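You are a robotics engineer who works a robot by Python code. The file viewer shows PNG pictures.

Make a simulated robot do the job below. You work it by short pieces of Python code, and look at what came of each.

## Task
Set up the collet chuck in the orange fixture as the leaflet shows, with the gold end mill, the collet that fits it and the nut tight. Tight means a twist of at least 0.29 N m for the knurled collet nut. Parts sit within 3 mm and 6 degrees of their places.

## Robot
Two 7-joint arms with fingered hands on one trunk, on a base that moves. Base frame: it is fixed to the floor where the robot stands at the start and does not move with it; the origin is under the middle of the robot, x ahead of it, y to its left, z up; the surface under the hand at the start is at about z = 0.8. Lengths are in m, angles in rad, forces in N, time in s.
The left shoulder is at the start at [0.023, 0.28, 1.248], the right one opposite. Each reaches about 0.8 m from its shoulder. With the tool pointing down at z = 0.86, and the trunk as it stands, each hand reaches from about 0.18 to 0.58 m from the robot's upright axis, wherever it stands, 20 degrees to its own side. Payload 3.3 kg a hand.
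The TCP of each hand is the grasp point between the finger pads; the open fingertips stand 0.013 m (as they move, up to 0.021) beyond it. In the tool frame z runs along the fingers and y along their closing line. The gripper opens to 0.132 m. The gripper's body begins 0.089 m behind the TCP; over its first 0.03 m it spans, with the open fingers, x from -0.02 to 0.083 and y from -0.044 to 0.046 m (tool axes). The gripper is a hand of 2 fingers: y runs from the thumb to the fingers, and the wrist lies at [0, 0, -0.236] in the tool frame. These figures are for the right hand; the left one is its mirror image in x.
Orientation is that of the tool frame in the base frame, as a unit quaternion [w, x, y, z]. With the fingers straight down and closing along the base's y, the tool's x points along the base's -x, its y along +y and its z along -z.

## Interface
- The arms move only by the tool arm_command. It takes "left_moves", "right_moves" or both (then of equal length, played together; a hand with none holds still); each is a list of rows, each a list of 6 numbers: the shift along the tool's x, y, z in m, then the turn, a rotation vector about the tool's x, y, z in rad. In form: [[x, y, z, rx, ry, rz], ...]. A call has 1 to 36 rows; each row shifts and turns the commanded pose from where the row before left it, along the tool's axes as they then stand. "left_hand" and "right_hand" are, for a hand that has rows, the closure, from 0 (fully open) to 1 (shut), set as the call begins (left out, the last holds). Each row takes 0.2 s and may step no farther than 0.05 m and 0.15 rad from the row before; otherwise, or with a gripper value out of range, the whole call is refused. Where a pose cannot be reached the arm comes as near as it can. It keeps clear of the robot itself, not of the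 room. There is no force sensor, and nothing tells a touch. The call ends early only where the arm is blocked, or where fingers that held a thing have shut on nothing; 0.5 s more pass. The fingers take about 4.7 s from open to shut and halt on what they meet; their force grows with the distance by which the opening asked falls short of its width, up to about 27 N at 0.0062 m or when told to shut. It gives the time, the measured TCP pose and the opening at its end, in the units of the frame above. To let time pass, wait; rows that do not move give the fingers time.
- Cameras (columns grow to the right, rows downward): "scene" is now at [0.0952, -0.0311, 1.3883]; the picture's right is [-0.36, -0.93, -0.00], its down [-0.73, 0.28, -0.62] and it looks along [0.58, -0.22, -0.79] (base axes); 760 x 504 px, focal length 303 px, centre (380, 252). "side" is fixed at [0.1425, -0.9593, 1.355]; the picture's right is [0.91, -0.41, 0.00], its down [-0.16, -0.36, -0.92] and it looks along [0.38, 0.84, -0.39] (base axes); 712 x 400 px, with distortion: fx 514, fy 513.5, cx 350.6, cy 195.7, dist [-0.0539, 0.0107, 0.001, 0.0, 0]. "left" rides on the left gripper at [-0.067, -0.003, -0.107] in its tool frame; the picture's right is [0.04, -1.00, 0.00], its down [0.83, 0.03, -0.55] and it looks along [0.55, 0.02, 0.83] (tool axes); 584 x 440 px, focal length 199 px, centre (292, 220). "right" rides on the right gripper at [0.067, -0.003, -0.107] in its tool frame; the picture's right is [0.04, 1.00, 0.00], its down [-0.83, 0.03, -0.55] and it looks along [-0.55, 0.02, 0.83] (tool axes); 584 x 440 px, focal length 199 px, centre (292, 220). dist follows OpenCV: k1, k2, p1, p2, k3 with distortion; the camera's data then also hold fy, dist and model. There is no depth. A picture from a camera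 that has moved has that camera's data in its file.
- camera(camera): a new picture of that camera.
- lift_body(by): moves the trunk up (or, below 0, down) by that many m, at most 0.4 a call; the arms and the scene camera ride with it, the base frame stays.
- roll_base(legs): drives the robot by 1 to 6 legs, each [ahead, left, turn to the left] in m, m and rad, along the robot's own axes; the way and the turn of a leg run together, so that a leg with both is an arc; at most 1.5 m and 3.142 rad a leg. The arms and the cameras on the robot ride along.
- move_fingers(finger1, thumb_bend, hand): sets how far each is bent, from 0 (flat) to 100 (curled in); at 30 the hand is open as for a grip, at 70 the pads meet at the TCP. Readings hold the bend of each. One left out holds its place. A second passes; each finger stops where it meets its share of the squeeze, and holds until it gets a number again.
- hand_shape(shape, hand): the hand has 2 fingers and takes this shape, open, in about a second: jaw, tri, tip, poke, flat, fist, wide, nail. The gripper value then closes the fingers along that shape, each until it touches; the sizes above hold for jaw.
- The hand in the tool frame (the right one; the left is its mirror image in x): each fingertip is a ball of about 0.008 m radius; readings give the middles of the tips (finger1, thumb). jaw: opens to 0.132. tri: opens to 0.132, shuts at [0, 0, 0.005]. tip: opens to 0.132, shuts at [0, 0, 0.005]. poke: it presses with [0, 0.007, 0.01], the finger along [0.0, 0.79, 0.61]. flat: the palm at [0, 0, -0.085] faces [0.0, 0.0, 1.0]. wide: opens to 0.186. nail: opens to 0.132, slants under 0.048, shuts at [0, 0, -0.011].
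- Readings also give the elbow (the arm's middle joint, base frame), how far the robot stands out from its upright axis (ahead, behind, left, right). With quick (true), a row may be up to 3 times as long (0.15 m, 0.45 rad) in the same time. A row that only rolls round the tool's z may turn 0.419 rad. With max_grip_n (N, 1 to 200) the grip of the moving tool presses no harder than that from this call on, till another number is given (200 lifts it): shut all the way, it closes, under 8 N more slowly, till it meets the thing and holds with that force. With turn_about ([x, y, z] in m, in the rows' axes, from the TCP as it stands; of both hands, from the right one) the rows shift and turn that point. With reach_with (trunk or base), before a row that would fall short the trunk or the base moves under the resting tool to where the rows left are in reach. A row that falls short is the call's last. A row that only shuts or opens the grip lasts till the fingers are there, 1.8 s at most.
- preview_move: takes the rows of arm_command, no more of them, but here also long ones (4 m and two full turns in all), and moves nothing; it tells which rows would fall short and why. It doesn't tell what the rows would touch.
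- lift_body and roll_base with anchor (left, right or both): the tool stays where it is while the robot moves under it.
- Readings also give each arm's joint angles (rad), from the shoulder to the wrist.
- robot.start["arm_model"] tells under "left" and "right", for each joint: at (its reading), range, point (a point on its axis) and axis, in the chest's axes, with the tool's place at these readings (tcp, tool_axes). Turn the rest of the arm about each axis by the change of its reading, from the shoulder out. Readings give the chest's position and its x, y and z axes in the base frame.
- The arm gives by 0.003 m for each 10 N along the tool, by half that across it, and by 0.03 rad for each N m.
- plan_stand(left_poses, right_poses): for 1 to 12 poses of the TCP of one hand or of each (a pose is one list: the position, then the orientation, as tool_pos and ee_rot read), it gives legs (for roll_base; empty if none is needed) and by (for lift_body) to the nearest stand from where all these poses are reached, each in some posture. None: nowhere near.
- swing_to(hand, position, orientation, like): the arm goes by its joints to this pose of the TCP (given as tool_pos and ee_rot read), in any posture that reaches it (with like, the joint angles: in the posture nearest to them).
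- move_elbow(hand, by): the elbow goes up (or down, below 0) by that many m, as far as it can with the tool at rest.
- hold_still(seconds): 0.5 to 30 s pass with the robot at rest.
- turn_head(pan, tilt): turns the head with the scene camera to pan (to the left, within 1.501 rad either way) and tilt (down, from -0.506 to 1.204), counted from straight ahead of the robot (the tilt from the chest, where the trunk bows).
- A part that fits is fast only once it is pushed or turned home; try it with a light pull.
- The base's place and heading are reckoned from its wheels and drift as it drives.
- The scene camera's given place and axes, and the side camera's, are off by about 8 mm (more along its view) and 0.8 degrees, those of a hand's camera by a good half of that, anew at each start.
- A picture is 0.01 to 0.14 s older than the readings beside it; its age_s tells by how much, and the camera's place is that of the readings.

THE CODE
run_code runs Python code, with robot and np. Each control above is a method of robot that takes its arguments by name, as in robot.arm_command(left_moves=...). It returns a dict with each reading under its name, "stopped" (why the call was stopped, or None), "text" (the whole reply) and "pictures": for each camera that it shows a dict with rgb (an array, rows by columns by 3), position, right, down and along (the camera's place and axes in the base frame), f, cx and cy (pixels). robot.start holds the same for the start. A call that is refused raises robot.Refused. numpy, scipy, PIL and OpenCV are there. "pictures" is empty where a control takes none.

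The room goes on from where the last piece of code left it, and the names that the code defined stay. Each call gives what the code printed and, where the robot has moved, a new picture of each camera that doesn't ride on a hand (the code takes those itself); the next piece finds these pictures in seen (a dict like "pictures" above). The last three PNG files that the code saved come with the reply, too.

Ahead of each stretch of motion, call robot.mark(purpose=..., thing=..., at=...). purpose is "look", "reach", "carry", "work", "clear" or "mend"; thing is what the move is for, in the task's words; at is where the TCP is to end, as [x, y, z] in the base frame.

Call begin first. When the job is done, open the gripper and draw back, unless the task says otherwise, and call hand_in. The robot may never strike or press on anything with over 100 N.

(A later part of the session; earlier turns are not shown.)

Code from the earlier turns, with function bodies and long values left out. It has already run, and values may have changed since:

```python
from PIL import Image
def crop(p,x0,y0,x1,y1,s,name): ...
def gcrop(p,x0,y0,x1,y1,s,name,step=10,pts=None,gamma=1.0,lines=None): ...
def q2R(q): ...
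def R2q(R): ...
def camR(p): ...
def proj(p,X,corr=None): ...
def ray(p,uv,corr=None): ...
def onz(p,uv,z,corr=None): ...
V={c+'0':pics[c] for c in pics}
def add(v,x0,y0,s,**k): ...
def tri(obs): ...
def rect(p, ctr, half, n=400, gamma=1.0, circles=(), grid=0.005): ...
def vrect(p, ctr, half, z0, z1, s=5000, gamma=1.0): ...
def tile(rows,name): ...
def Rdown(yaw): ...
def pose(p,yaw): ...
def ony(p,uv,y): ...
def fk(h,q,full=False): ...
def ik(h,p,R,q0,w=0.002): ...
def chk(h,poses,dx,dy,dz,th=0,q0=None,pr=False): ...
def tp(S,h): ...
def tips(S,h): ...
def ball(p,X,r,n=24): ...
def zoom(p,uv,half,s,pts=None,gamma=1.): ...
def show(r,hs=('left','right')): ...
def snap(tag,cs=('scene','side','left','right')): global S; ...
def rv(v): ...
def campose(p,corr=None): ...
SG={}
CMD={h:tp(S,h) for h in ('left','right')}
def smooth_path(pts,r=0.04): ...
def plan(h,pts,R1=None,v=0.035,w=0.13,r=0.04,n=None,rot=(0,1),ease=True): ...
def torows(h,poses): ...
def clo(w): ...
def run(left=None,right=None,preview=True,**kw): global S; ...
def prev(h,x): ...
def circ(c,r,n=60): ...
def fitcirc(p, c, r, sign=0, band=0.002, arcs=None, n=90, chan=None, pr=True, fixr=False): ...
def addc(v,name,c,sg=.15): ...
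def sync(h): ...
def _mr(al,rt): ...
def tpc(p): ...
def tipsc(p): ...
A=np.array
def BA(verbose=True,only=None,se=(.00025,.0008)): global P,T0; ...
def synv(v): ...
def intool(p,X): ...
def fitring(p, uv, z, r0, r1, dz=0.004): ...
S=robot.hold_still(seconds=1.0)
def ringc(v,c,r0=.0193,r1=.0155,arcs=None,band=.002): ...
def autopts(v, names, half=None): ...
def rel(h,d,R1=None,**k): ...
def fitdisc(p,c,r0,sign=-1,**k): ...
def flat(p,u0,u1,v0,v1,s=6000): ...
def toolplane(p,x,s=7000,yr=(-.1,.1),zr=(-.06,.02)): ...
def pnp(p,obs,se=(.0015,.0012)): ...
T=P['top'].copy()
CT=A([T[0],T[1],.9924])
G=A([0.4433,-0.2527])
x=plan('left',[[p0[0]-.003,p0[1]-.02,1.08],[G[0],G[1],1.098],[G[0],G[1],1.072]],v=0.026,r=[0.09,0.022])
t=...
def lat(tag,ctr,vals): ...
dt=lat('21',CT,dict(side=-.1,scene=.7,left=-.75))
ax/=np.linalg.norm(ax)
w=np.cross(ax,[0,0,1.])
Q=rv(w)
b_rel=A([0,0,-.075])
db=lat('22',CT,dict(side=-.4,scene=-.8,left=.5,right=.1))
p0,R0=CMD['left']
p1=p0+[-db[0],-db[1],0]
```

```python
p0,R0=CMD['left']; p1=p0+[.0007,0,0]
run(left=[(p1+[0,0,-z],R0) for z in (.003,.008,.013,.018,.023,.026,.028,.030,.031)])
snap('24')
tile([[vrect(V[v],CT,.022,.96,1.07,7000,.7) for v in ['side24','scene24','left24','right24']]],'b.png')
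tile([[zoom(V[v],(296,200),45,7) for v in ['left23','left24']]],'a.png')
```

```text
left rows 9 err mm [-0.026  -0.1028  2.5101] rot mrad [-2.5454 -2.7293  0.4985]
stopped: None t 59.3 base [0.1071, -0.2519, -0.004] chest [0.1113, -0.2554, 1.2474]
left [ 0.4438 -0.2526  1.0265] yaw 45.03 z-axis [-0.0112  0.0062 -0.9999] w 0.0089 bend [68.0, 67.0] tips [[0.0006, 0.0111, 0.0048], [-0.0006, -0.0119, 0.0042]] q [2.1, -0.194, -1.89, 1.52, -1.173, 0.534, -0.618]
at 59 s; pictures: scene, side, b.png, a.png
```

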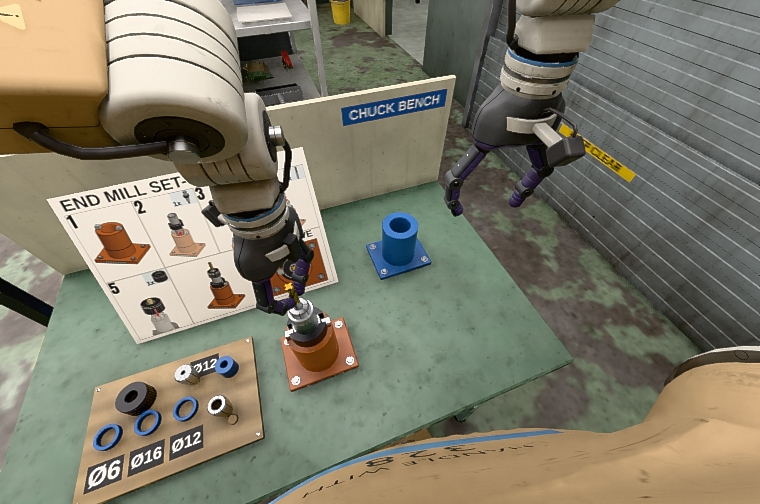

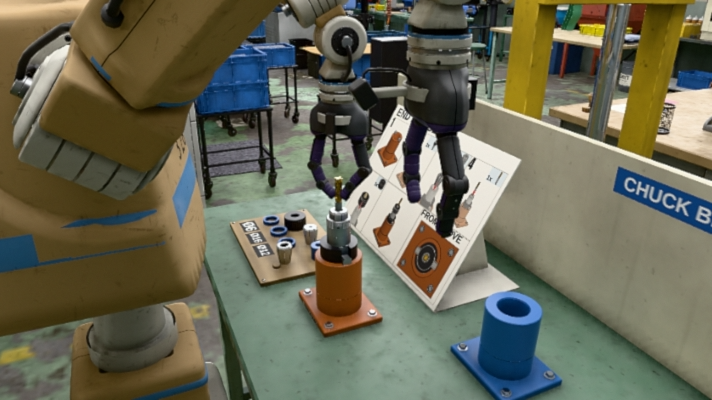

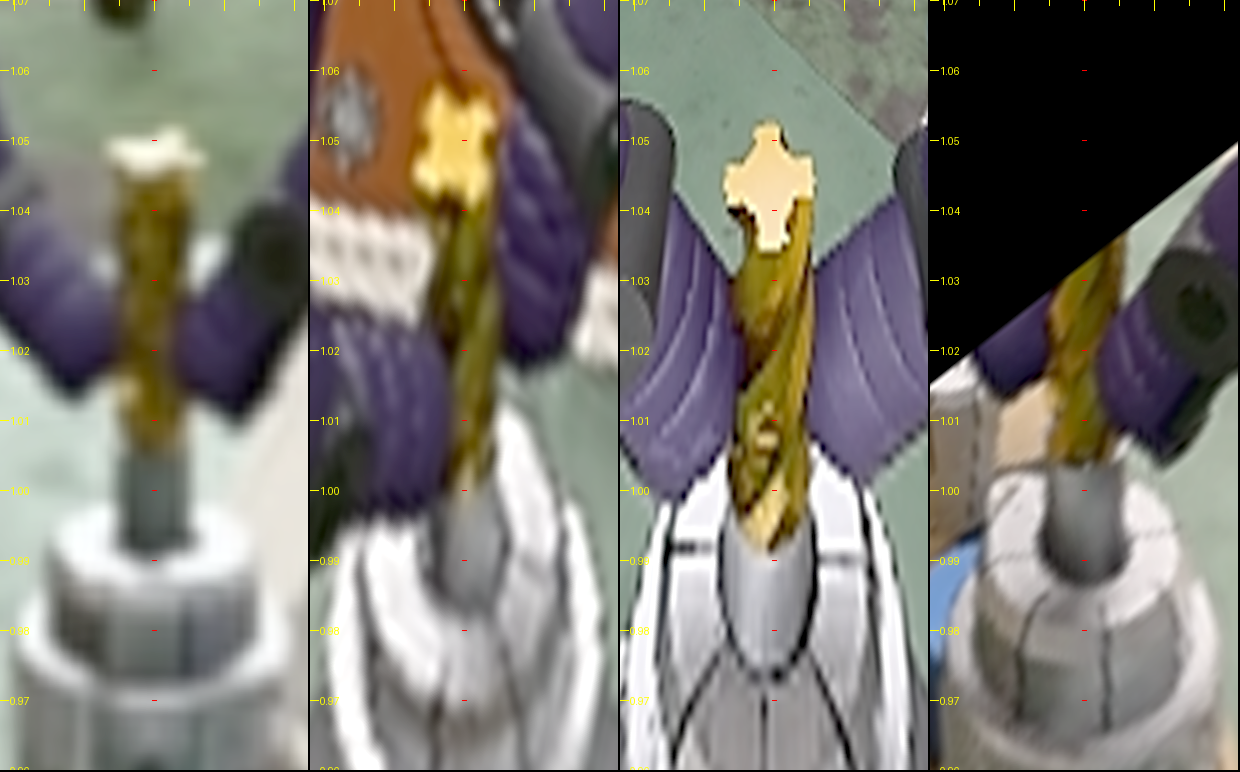

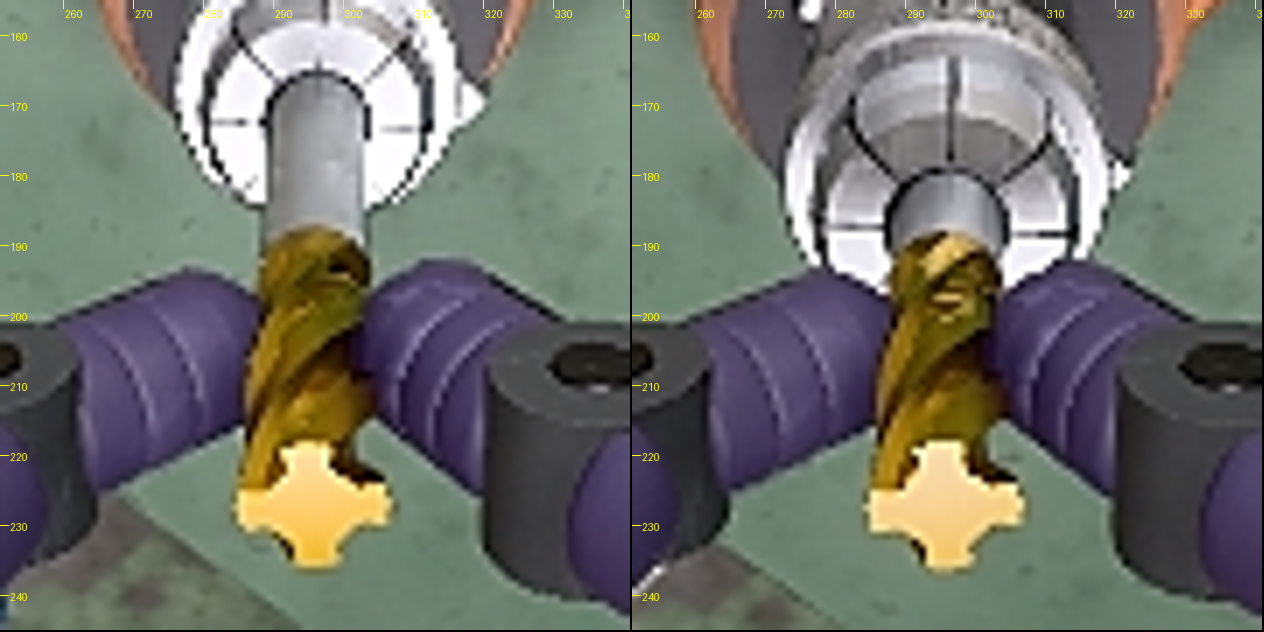

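```python
p0,R0=CMD['left']
robot.mark(purpose='clear',thing='gold end mill in the collet',at=[float(T[0]),float(T[1]),1.08])
run(left=[(p0+[0,0,.002],R0)]*3,left_hand=clo(0.034))
N=P['nut'].copy(); YN=155
if S['left_gripper_width']>0.025:
    p0=CMD['left'][0]
    x=plan('left',[p0+[0,0,.072],[N[0]+.0005,N[1],1.0],[N[0]+.0005,N[1],0.872]],Rdown(YN),v=0.035,w=0.14,r=[0.03,0.08],rot=(.08,.92))
    t=prev('left',x); print(np.array([a for a,_ in x])[:6])
    if t.startswith('every row'):
        robot.mark(purpose='reach',thing='knurled collet nut',at=[float(N[0]),float(N[1]),0.831])
        run(left=x,left_hand=clo(0.064))
        snap('25')
        p=V['left25']; t,R=tpc(p); print(t,R[:,2])
        gcrop(p,92,0,492,300,3,'a.png',step=20,gamma=.8,pts=np.vstack([proj(p,circ(N,.024,40)),proj(p,np.array(list(P.values())))]))
        tile([[vrect(V[v],CT,.03,.93,1.07,5000,.7) for v in ['side25','scene25','right25']]],'b.png')
```

```text
left rows 3 err mm [-0.326   0.3972  0.2101] rot mrad [-0.708  -1.9515 -1.3588]
stopped: None t 60.3 base [0.1071, -0.2519, -0.004] chest [0.1116, -0.2553, 1.2473]
left [ 0.4435 -0.2521  1.0262] yaw 44.92 z-axis [-0.012   0.008  -0.9999] w 0.0348 bend [60.0, 59.0] tips [[0.0007, 0.0257, 0.0055], [0.0014, -0.0247, 0.0043]] q [2.1, -0.194, -1.888, 1.522, -1.173, 0.534, -0.616]
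every row is in reach
left fingertips at the last pose, as now bent (base frame): [[0.46, 0.039, 0.868], [0.481, 0.085, 0.869]]
[[ 0.4438 -0.2525  1.0375]
 [ 0.4438 -0.2525  1.0605]
 [ 0.4444 -0.2461  1.0877]
 [ 0.4467 -0.2186  1.0875]
 [ 0.4491 -0.1912  1.0789]
 [ 0.4515 -0.1638  1.0704]]
left rows 19 err mm [-0.4885  2.3339  0.3   ] rot mrad [-1.9521  0.4328 -5.1262]
stopped: None t 64.5 base [0.1071, -0.2519, -0.004] chest [0.1122, -0.2537, 1.2485]
left [0.4705 0.065  0.8723] yaw 154.71 z-axis [-0.0004 -0.002  -1.    ] w 0.0632 bend [51.0, 50.0] tips [[-0.0007, 0.0384, 0.0057], [0.0001, -0.0398, 0.0045]] q [1.784, 0.737, -2.187, 1.859, -1.065, 0.007, 0.639]
[0.4696 0.0656 0.8732] [ 0.0015 -0.0028 -1.    ]
at 65 s; pictures: scene, side, a.png, b.png
```

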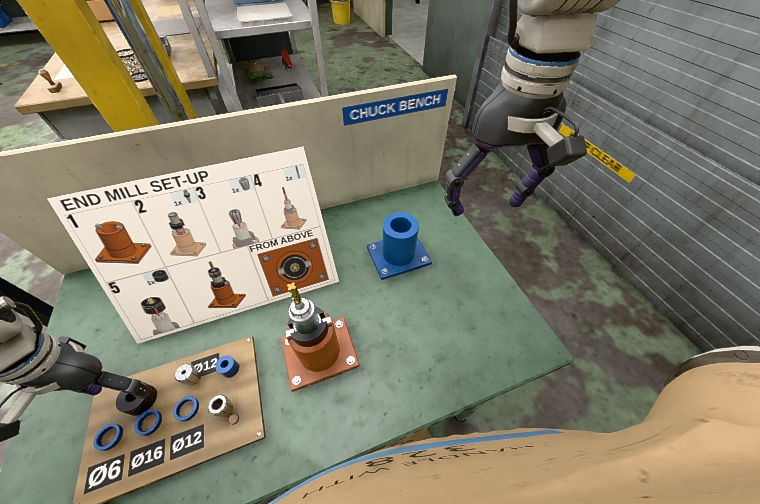

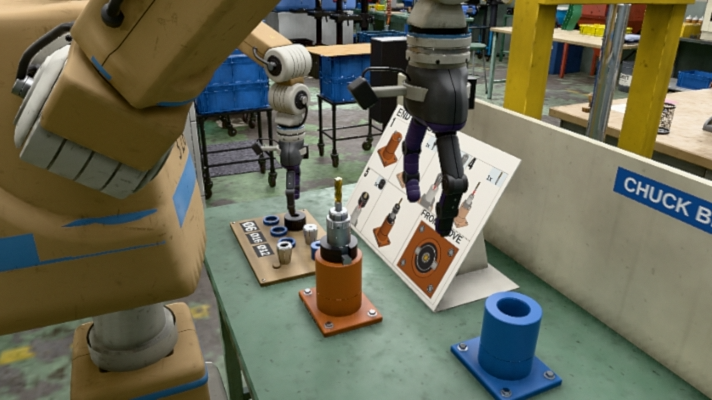

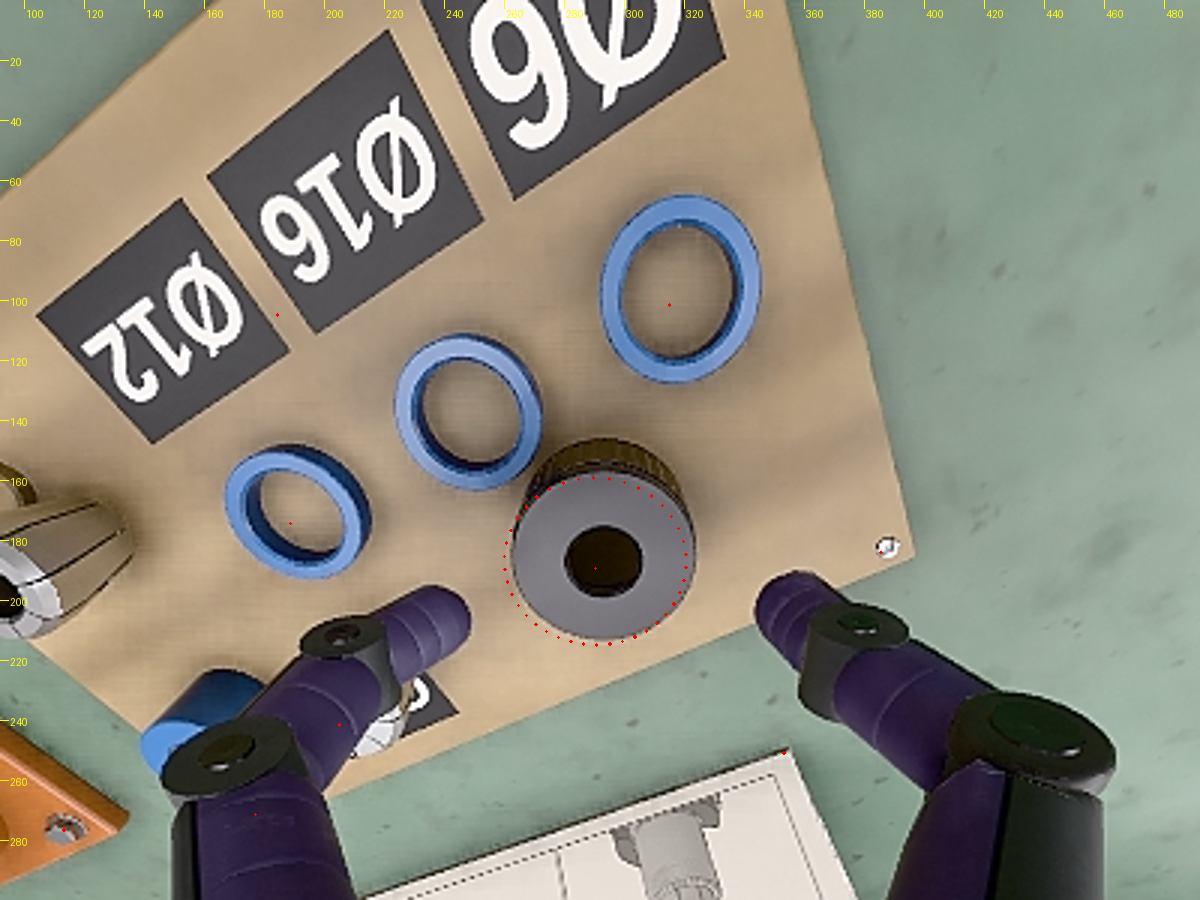

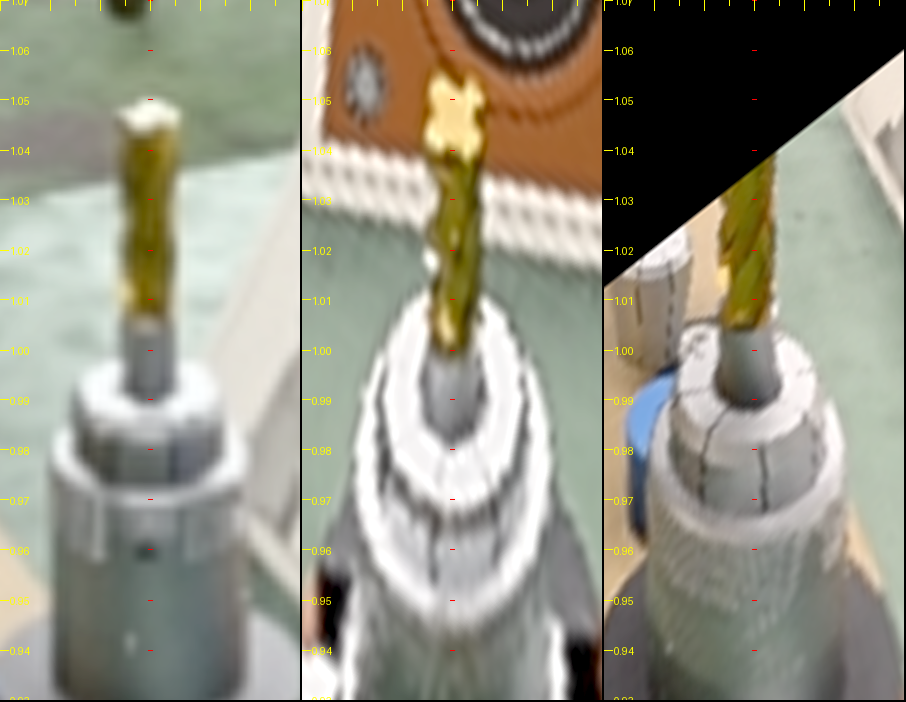

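```python
c0=onz(p,(92+604/3,562/3),N[2])
cc,r=fitcirc(p,c0,.0103,1); addc('left25','nut',cc,.15); fitcirc(p,cc,.024,0,band=.001)
add('left25',92,0,3,sFL=(888,547),lBL=(789,747),fFL=(66,828))
for n in('sFL','lBL','fFL'): SG[('left25',n)]=.5
l=tipsc(p)
BA(only=['top','bore','nut','sNR'],se=(.0009,.001))
print(p['e'],intool(p,P['nut']),CMD['left'][0])
l=[x+p['e'][:3] for x in l]
tile([[zoom(V['side25'],proj(V['side25'],N+[0,0,.03]),32,12,np.vstack([ball(V['side25'],X,.008) for X in l]+[proj(V['side25'],circ(P['nut'],.024))]),.6),vrect(V['left17'],P['nut'],.035,.78,.88,7000,.5)]],'a.png')
```

```text
circle [0.4702 0.0653 0.8384] r 0.01032 mad mm 0.074
circle [0.4703 0.0653 0.8384] r 0.02413 mad mm 0.149
scene [ 0.0062 -0.0061 -0.004   0.0017 -0.0037  0.002 ] [0.001  0.0012 0.0011 0.0018 0.0015 0.0013]
side [ 0.002   0.0027  0.0139 -0.0064  0.0076  0.0004] [0.0014 0.0016 0.0012 0.0016 0.0013 0.0017]
left [-0.0017  0.0027 -0.0022 -0.0029 -0.0013 -0.0018] [0.0005 0.0007 0.0009 0.0014 0.0013 0.0011]
right [ 0.002   0.0016 -0.0016  0.0008 -0.0003 -0.006 ] [0.0005 0.0007 0.001  0.0014 0.0012 0.0013]
T0 [-0.0015  0.0009  0.001 ]
bore [ 0.4434 -0.2537  0.9109] [0.0004 0.0003 0.001 ]
nut [0.4703 0.0629 0.8381] [0.0004 0.0004 0.0011]
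sNR [ 0.3424 -0.125   0.809 ] [0.0004 0.0004 0.0011]
top [ 0.4436 -0.2542  0.9804] [0.0004 0.0003 0.001 ]
rms 0.6321783856267987 [('scene0', 'r6', array([-2.6, -0.5])), ('scene0', 'kL', array([-0.1, -2.9])), ('side0', 'fNL', array([0.9, 2.8]))]
fix [-0.3 -0.3 -1.2 -0.9  0.5 -0.2  0.2 -0.5  1.5 -0.2  1.5  0.   0.1 -0.2  2.4  0.1 -0.6  0.4 -1.5  0.7  1.1 -2.1 -0.9  0.1  0.6 -0.   0.8  0.4]
view noise rms mm/mrad [0.3097 0.5186 0.4188 0.4863 0.1956 0.2899]
[ 0.     -0.0019  0.0002  0.0001 -0.0002  0.0002] [0.0009 0.0005 0.0353] [0.471  0.0627 0.872 ]
at 65 s; pictures: a.png
```

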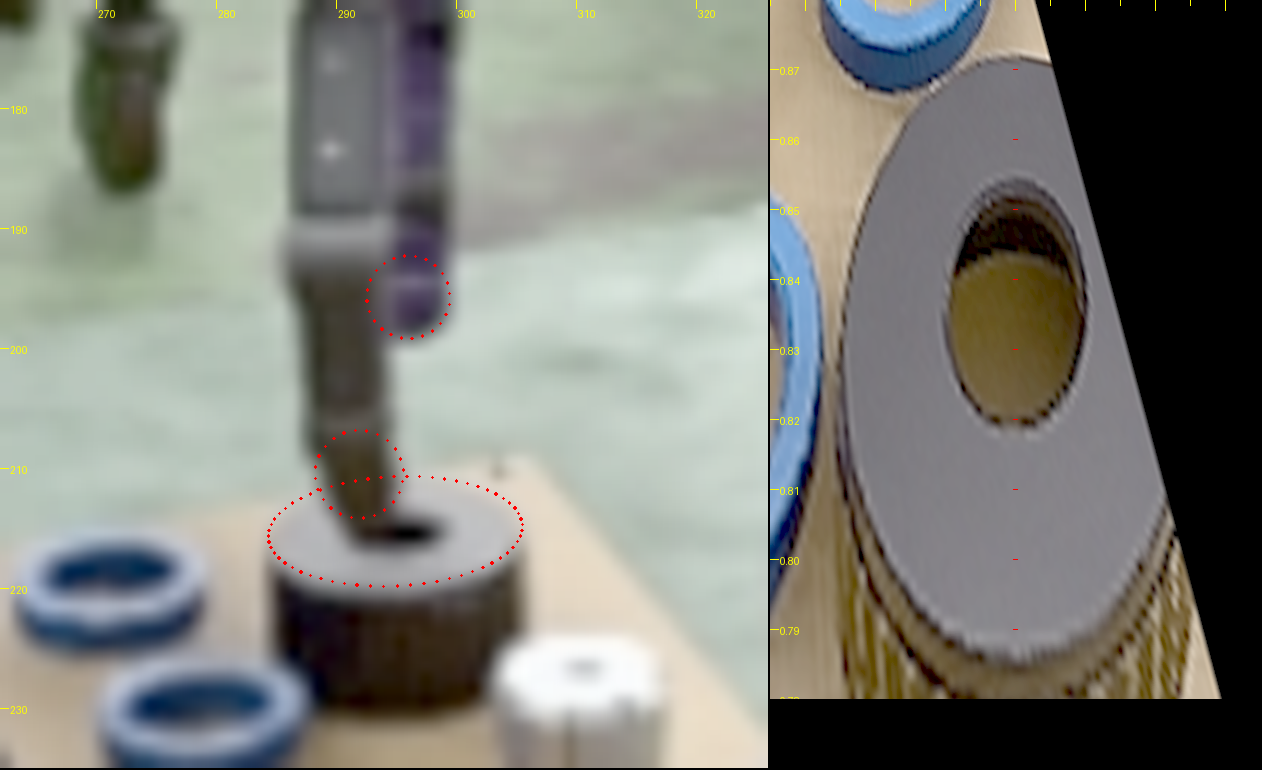

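```python
t,R=tpc(p)
d=R@A([0.0011,0.0015,0.0428]); p0=CMD['left'][0]
run(left=plan('left',[p0+[d[0],d[1],-.01],p0+d],v=0.014,r=.004),left_hand=clo(0.060))
snap('26')
p=V['left26']; t,R=tpc(p); print(t,R[:,2])
def nutin(p,c0):
    c=fitdisc(p,c0,.02413,0,band=.002,arcs=None); c2,r2=fitcirc(p,c,.0103,1,pr=False,band=.001)
    print('nut',c,intool(p,c)*1e3,'hole',intool(p,c2)*1e3,r2); return c
cc,r=fitcirc(p,P['nut'],.0103,1,band=.003); print(intool(p,cc)); c=nutin(p,cc)
gcrop(p,192,110,392,280,6,'a.png',step=20,gamma=.7,pts=np.vstack([proj(p,circ(c,.0241,40))]))
```

```text
left rows 5 err mm [-0.1025 -0.8212  0.7942] rot mrad [-2.3851 -1.5195  5.0675]
stopped: None t 66.5 base [0.1071, -0.2519, -0.004] chest [0.1122, -0.2537, 1.2486]
left [0.4713 0.0599 0.83  ] yaw 155.29 z-axis [ 0.0015 -0.0024 -1.    ] w 0.0599 bend [52.0, 52.0] tips [[-0.0001, 0.0381, 0.0043], [0.0001, -0.037, 0.0043]] q [1.632, 0.707, -2.145, 1.763, -1.026, -0.066, 0.595]
[0.4708 0.0605 0.8317] [-0.0008 -0.0023 -1.    ]
circle [0.4708 0.0643 0.8381] r 0.01047 mad mm 0.067
[-0.0016 -0.0034 -0.0064]
nut [0.468  0.0656 0.8415] [-4.6965 -3.3267 -9.7529] hole [-3.661  -3.2886 -9.7526] 0.010132488858217447
at 67 s; pictures: scene, side, a.png
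```

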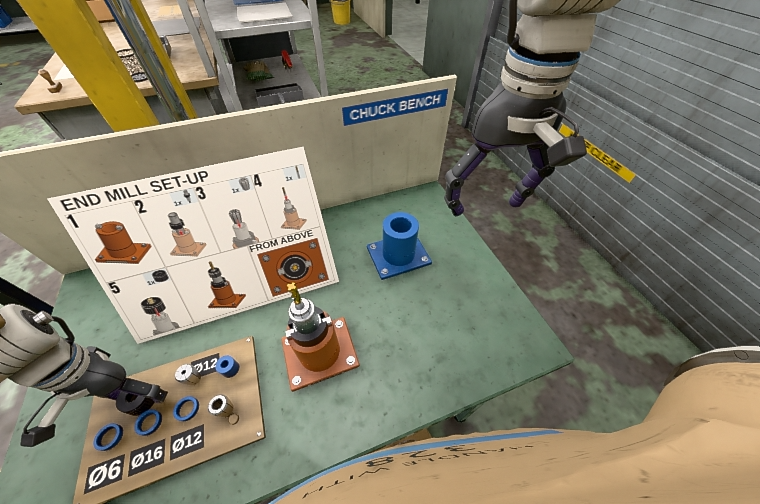

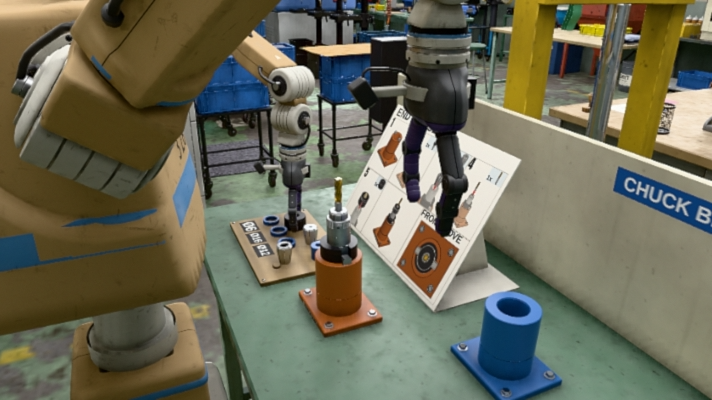

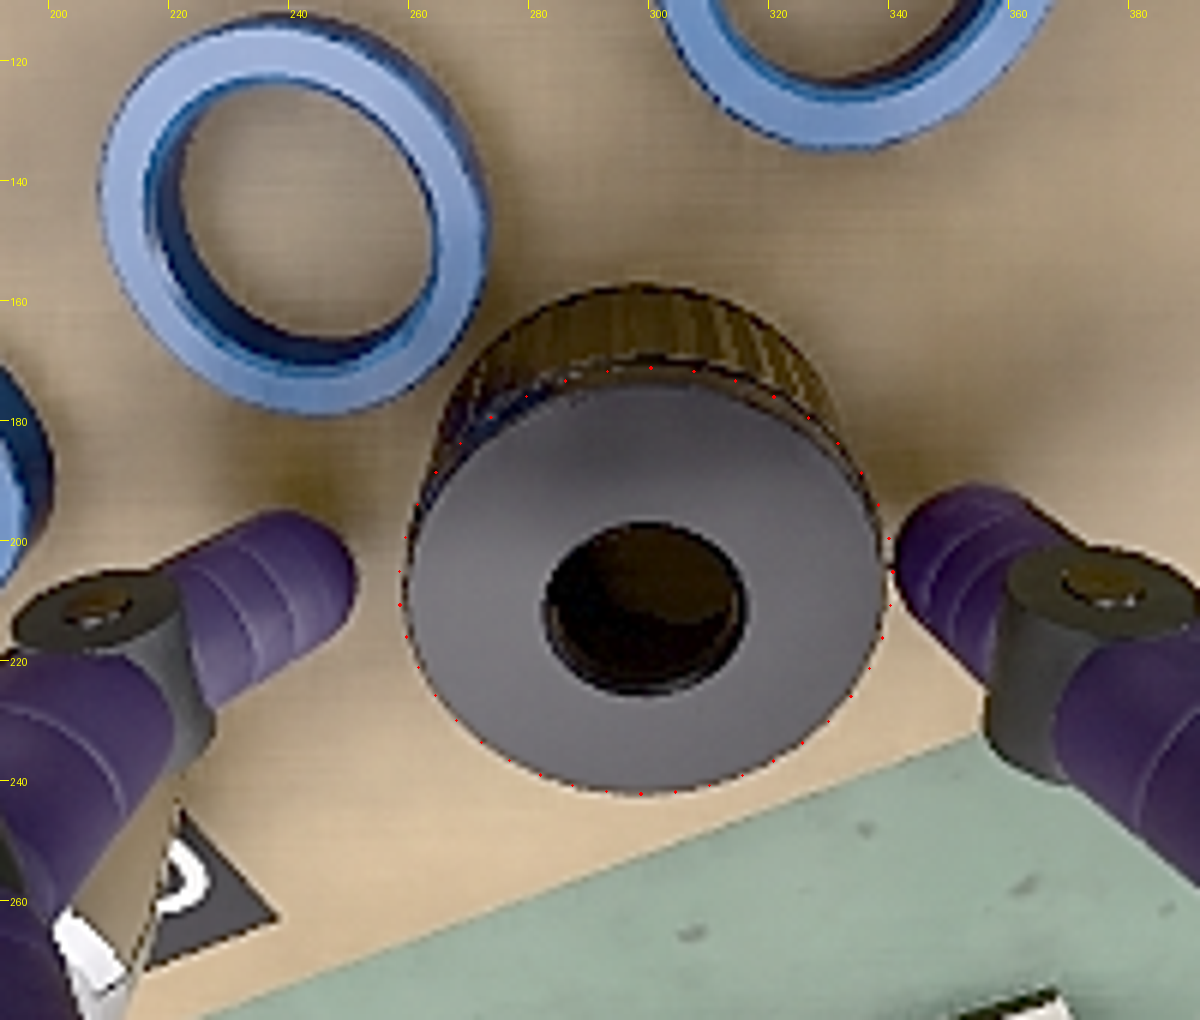

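```python
addc('left26','nut',cc,.15)
def nutin(p,c0,pr=True):
    yaw=np.degrees(np.arctan2(-tpc(p)[1][0,1],tpc(p)[1][1,1]))
    c=np.array(c0); C,_=campose(p)
    for b in (.003,.001,.001):
        ca,ra=fitcirc(p,c,.0103,1,pr=False,band=b); c=C+(ca-C)*(.01035/ra if b>.002 else 1)
        cb,rb=fitcirc(p,c,.0241,0,pr=False,band=.0008); c=C+(cb-C)*.02413/rb
    if pr: print('nut',c,'tool mm',intool(p,c)*1e3,'hole',intool(p,ca)*1e3,ra)
    return c
c=nutin(p,cc); nutin(V['left25'],P['nut'])
Image.fromarray(p['rgb']).resize((1168,880),Image.BICUBIC).save('b.png')
l=[x+(P['nut']-c) for x in tipsc(p)]
tile([[zoom(V['side26'],proj(V['side26'],N+[0,0,.02]),32,12,np.vstack([ball(V['side26'],X,.008) for X in l]+[proj(V['side26'],circ(P['nut'],.024))]),.6),rect(p,c,.035,700,.7,(.01035,.02413))]],'a.png')
```

```text
nut [0.4706 0.0644 0.8385] tool mm [-1.8393 -3.3299 -6.7661] hole [-1.8263 -3.3429 -6.7684] 0.010432512485878504
nut [0.4703 0.063  0.8386] tool mm [ 0.8149  0.4209 34.7616] hole [ 0.6779  0.4115 34.7635] 0.010321831535957362
at 67 s; pictures: b.png, a.png
```

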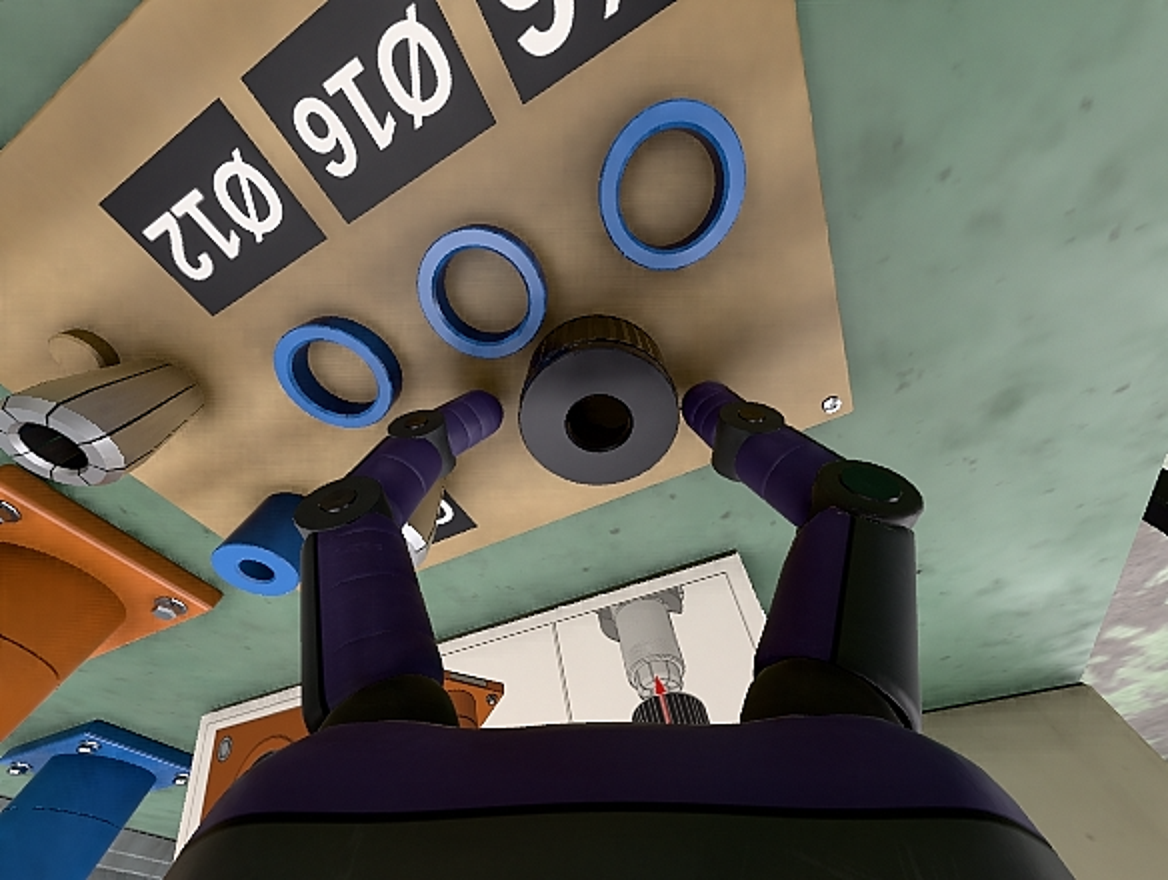

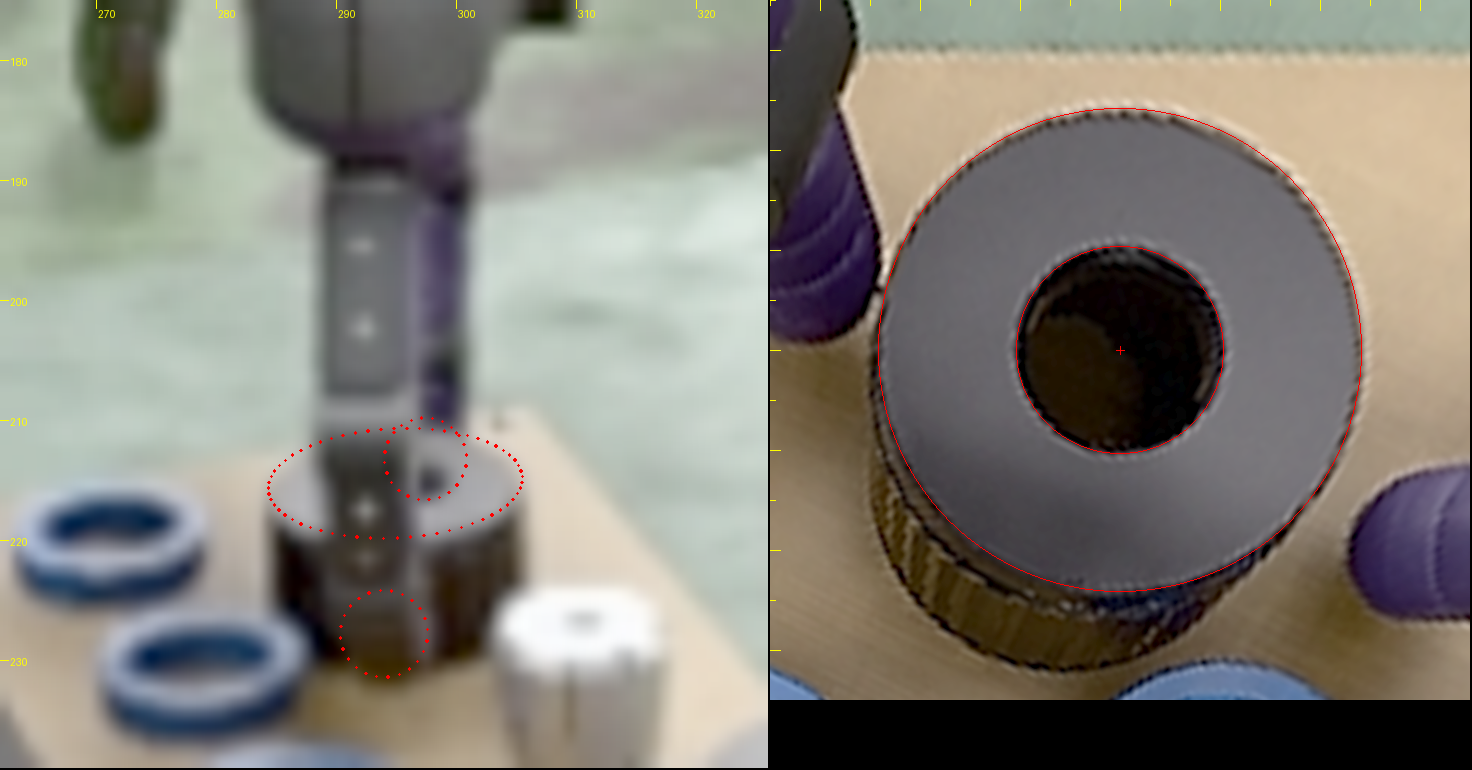

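```python
add('left26',0,0,2,sFL=(832,404),lBL=(738,551),fFL=(168,607))
for n in('sFL','lBL','fFL'): SG[('left26',n)]=.6
x=rel('left',R@A([-.0014,-.0023,.0008]),n=1)
run(left=x+x*7,left_hand=1.0,max_grip_n=15)
snap('27')
p=V['left27']; t,R=tpc(p); print(t,R[:,2])
c=nutin(p,t+R@A([-.0005,-.001,-.0075]))
gcrop(p,192,110,392,280,6,'a.png',step=20,gamma=.7,pts=np.vstack([proj(p,circ(c,.0241,40))]))
```

```text
left rows 8 err mm [-0.7962 -0.5945  0.1001] rot mrad [-1.9523  0.4328  5.0675]
stopped: None t 68.2 base [0.1071, -0.2519, -0.004] chest [0.1122, -0.2536, 1.2486]
left [0.4703 0.0628 0.8285] yaw 155.29 z-axis [-0.0004 -0.002  -1.    ] w 0.0433 bend [57.0, 57.0] tips [[0.0, 0.0303, 0.0052], [-0.0004, -0.0302, 0.005]] q [1.627, 0.712, -2.147, 1.756, -1.021, -0.068, 0.585]
[0.4706 0.0624 0.8293] [ 0.0008 -0.0023 -1.    ]
nut [0.4705 0.0634 0.8383] tool mm [-0.5016 -0.8595 -8.9635] hole [-0.5041 -0.8429 -8.9597] 0.010482632703896252
at 68 s; pictures: scene, side, a.png
```

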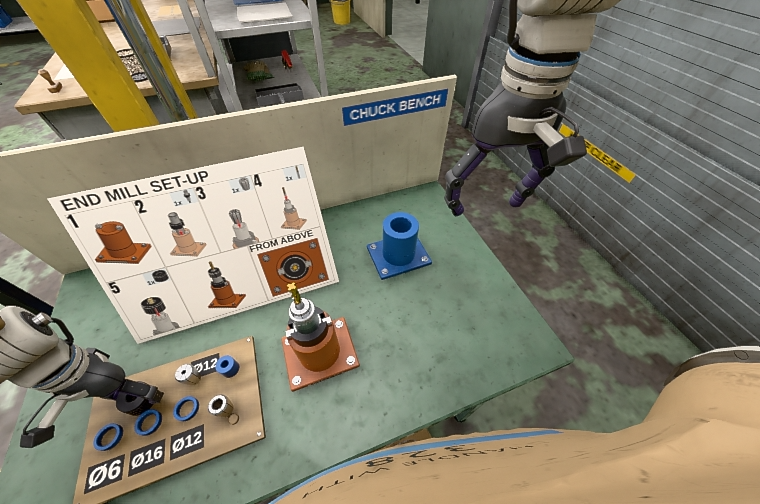

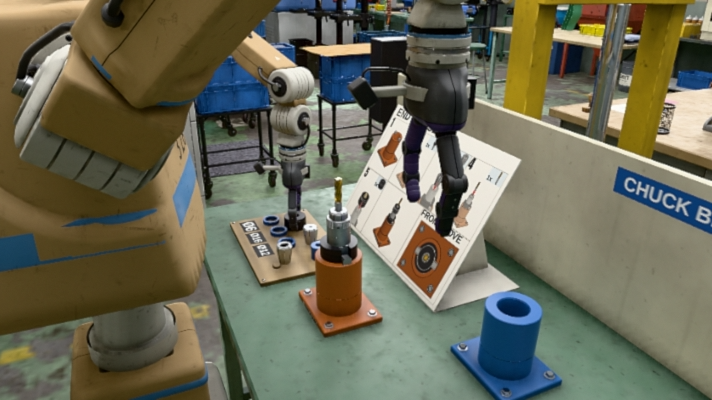

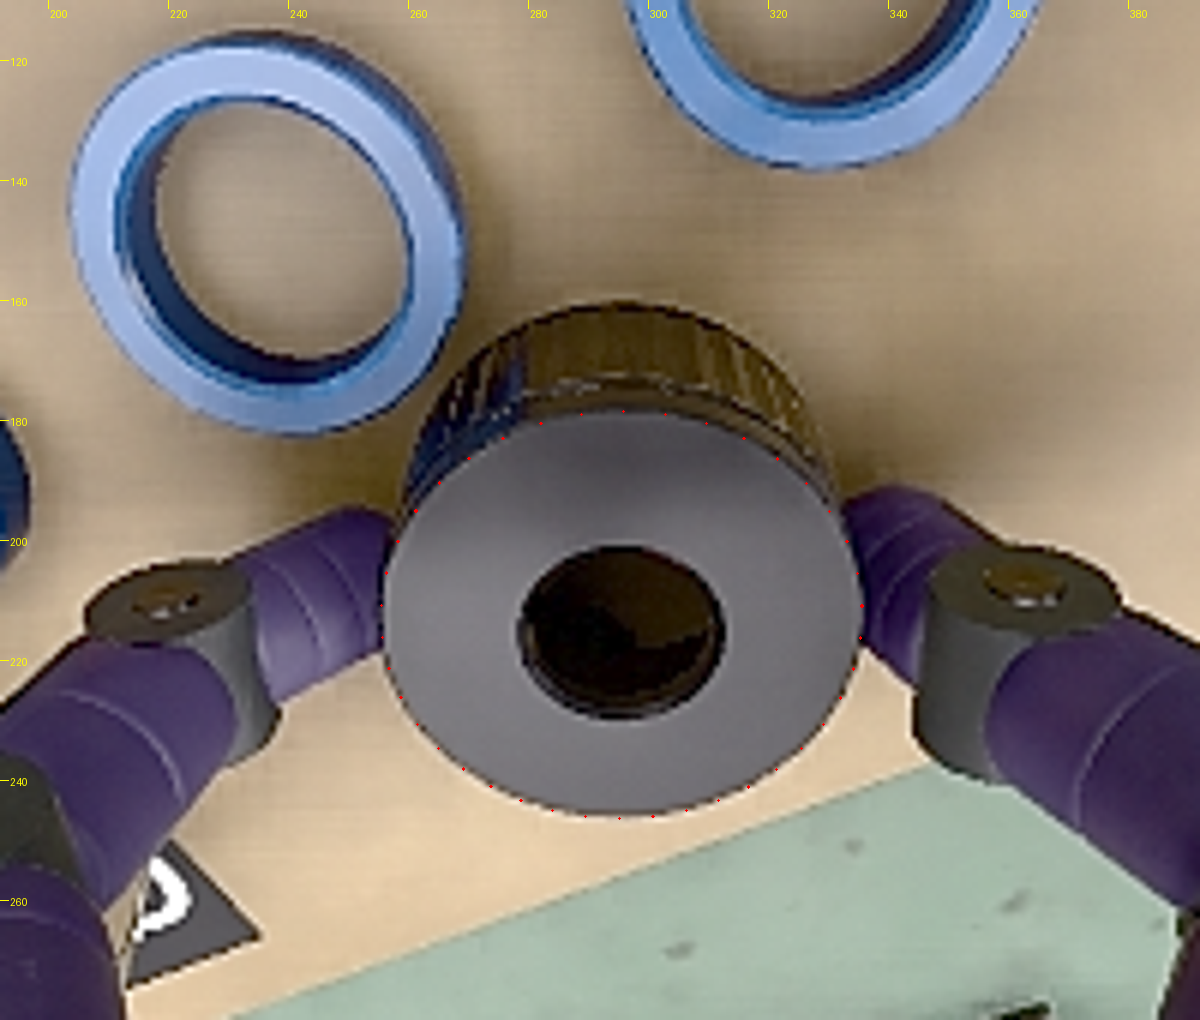

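```python
robot.mark(purpose='carry',thing='knurled collet nut onto the chuck',at=[float(T[0]),float(T[1]),0.995])
g=intool(p,c)
run(left=rel('left',[0,0,0.025],v=0.01))
snap('28',('scene','side','left'))
p=V['left28']; t,R=tpc(p); print(t,R[:,2])
c=nutin(p,t+R@g)
tile([[zoom(V[v],(296,205),50,7,gamma=.7) for v in ['left27','left28']]],'a.png')
p0=CMD['left'][0]; Y0=235
G=T-Rdown(Y0)@A([0,0,0])
x=plan('left',[[p0[0],p0[1]-.03,1.06],[G[0],G[1],1.108],[G[0],G[1],1.076]],Rdown(Y0),v=0.03,r=[0.12,0.025],rot=(.05,.9))
t=prev('left',x); print(np.array([a for a,_ in x])[-6:])
```

```text
left rows 5 err mm [ 0.4038 -0.3945  1.9001] rot mrad [-2.3851 -1.5195  5.0675]
stopped: None t 69.5 base [0.1071, -0.2519, -0.004] chest [0.1123, -0.2536, 1.2486]
left [0.4715 0.063  0.8553] yaw 155.29 z-axis [ 0.0015 -0.0024 -1.    ] w 0.0433 bend [57.0, 57.0] tips [[0.0, 0.0303, 0.0052], [-0.0004, -0.0302, 0.005]] q [1.689, 0.737, -2.122, 1.812, -1.082, -0.037, 0.613]
[0.4701 0.0632 0.8547] [ 0.0001 -0.002  -1.    ]
nut [0.4696 0.0643 0.8639] tool mm [-0.8416 -0.7885 -9.2349] hole [-0.9865 -0.8353 -9.2361] 0.010528160671484025
every row is in reach
left fingertips at the last pose, as now bent (base frame): [[0.467, -0.272, 1.072], [0.418, -0.238, 1.072]]
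[[ 0.4525 -0.1622  1.0926]
 [ 0.4498 -0.1903  1.0973]
 [ 0.4471 -0.2184  1.102 ]
 [ 0.4445 -0.2463  1.102 ]
 [ 0.4437 -0.2542  1.0855]
 [ 0.4437 -0.2543  1.076 ]]
at 70 s; pictures: scene, side, a.png
```

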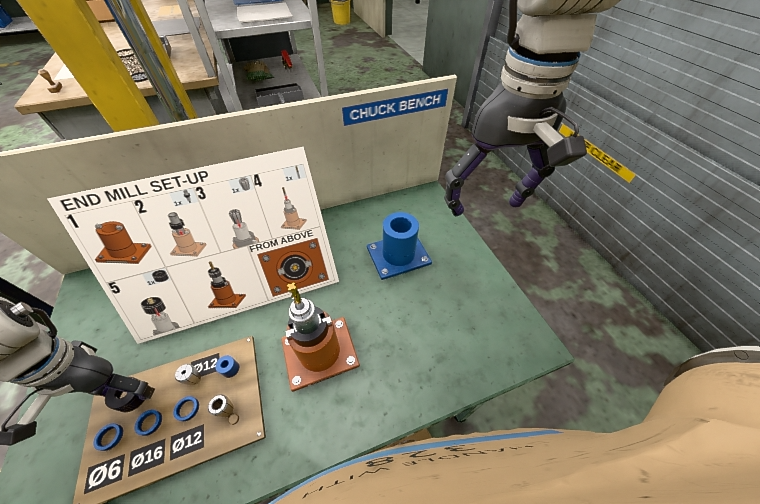

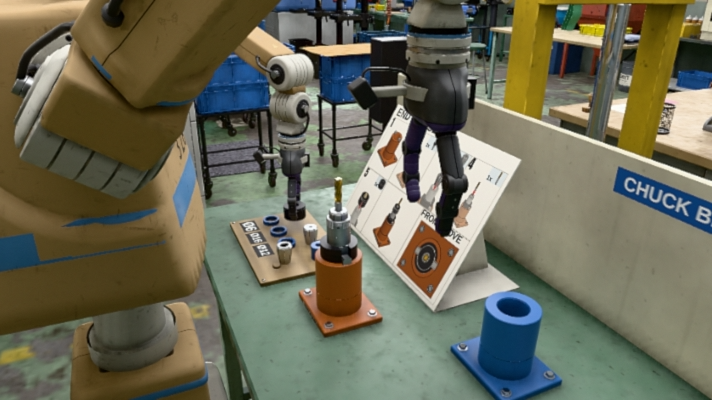

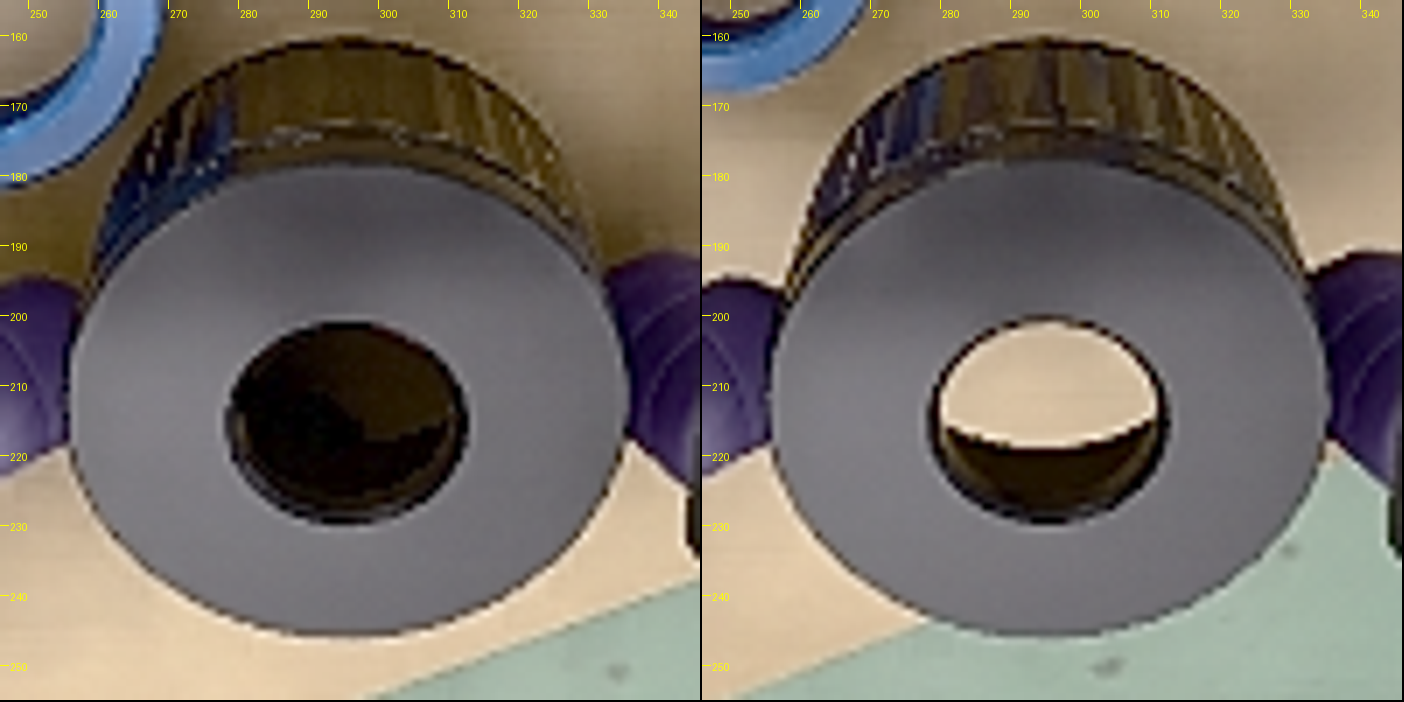

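```python
x=plan('left',[[p0[0],p0[1]-.03,1.06],[G[0],G[1],1.108],[G[0],G[1],1.056]],Rdown(Y0),v=0.028,r=[0.12,0.025],rot=(.05,.88))
t=prev('left',x)
if t.startswith('every row'):
    run(left=x)
    snap('29')
    p=V['left29']; t,R=tpc(p); print(t,R[:,2])
    c=nutin(p,t+R@g)
    gcrop(p,192,70,392,260,6,'a.png',step=20,gamma=.7,pts=np.vstack([proj(p,circ(T,.0191,40)),proj(p,np.array(list(P.values())))]))
    tile([[vrect(V[v],CT,.032,.96,1.1,6000,.6) for v in ['side29','scene29','left29','right29']]],'b.png')
```

```text
every row is in reach
left fingertips at the last pose, as now bent (base frame): [[0.467, -0.272, 1.052], [0.418, -0.237, 1.052]]
left rows 21 err mm [-0.4346  0.5521  0.7   ] rot mrad [0.     0.     0.4559]
stopped: None t 74.7 base [0.1071, -0.2519, -0.004] chest [0.1106, -0.2558, 1.2481]
left [ 0.4433 -0.2537  1.0567] yaw -124.97 z-axis [ 0.  0. -1.] w 0.0432 bend [57.0, 57.0] tips [[0.0, 0.0303, 0.0052], [-0.0004, -0.0302, 0.005]] q [2.171, -0.185, -1.859, 1.515, -1.197, 0.593, 2.69]
[ 0.4437 -0.2546  1.0567] [ 0.0003 -0.0006 -1.    ]
nut [ 0.4427 -0.2548  1.0659] tool mm [-0.718  -0.7059 -9.1888] hole [-0.9399 -0.7903 -9.1864] 0.010527514585238413
at 75 s; pictures: scene, side, a.png, b.png
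```

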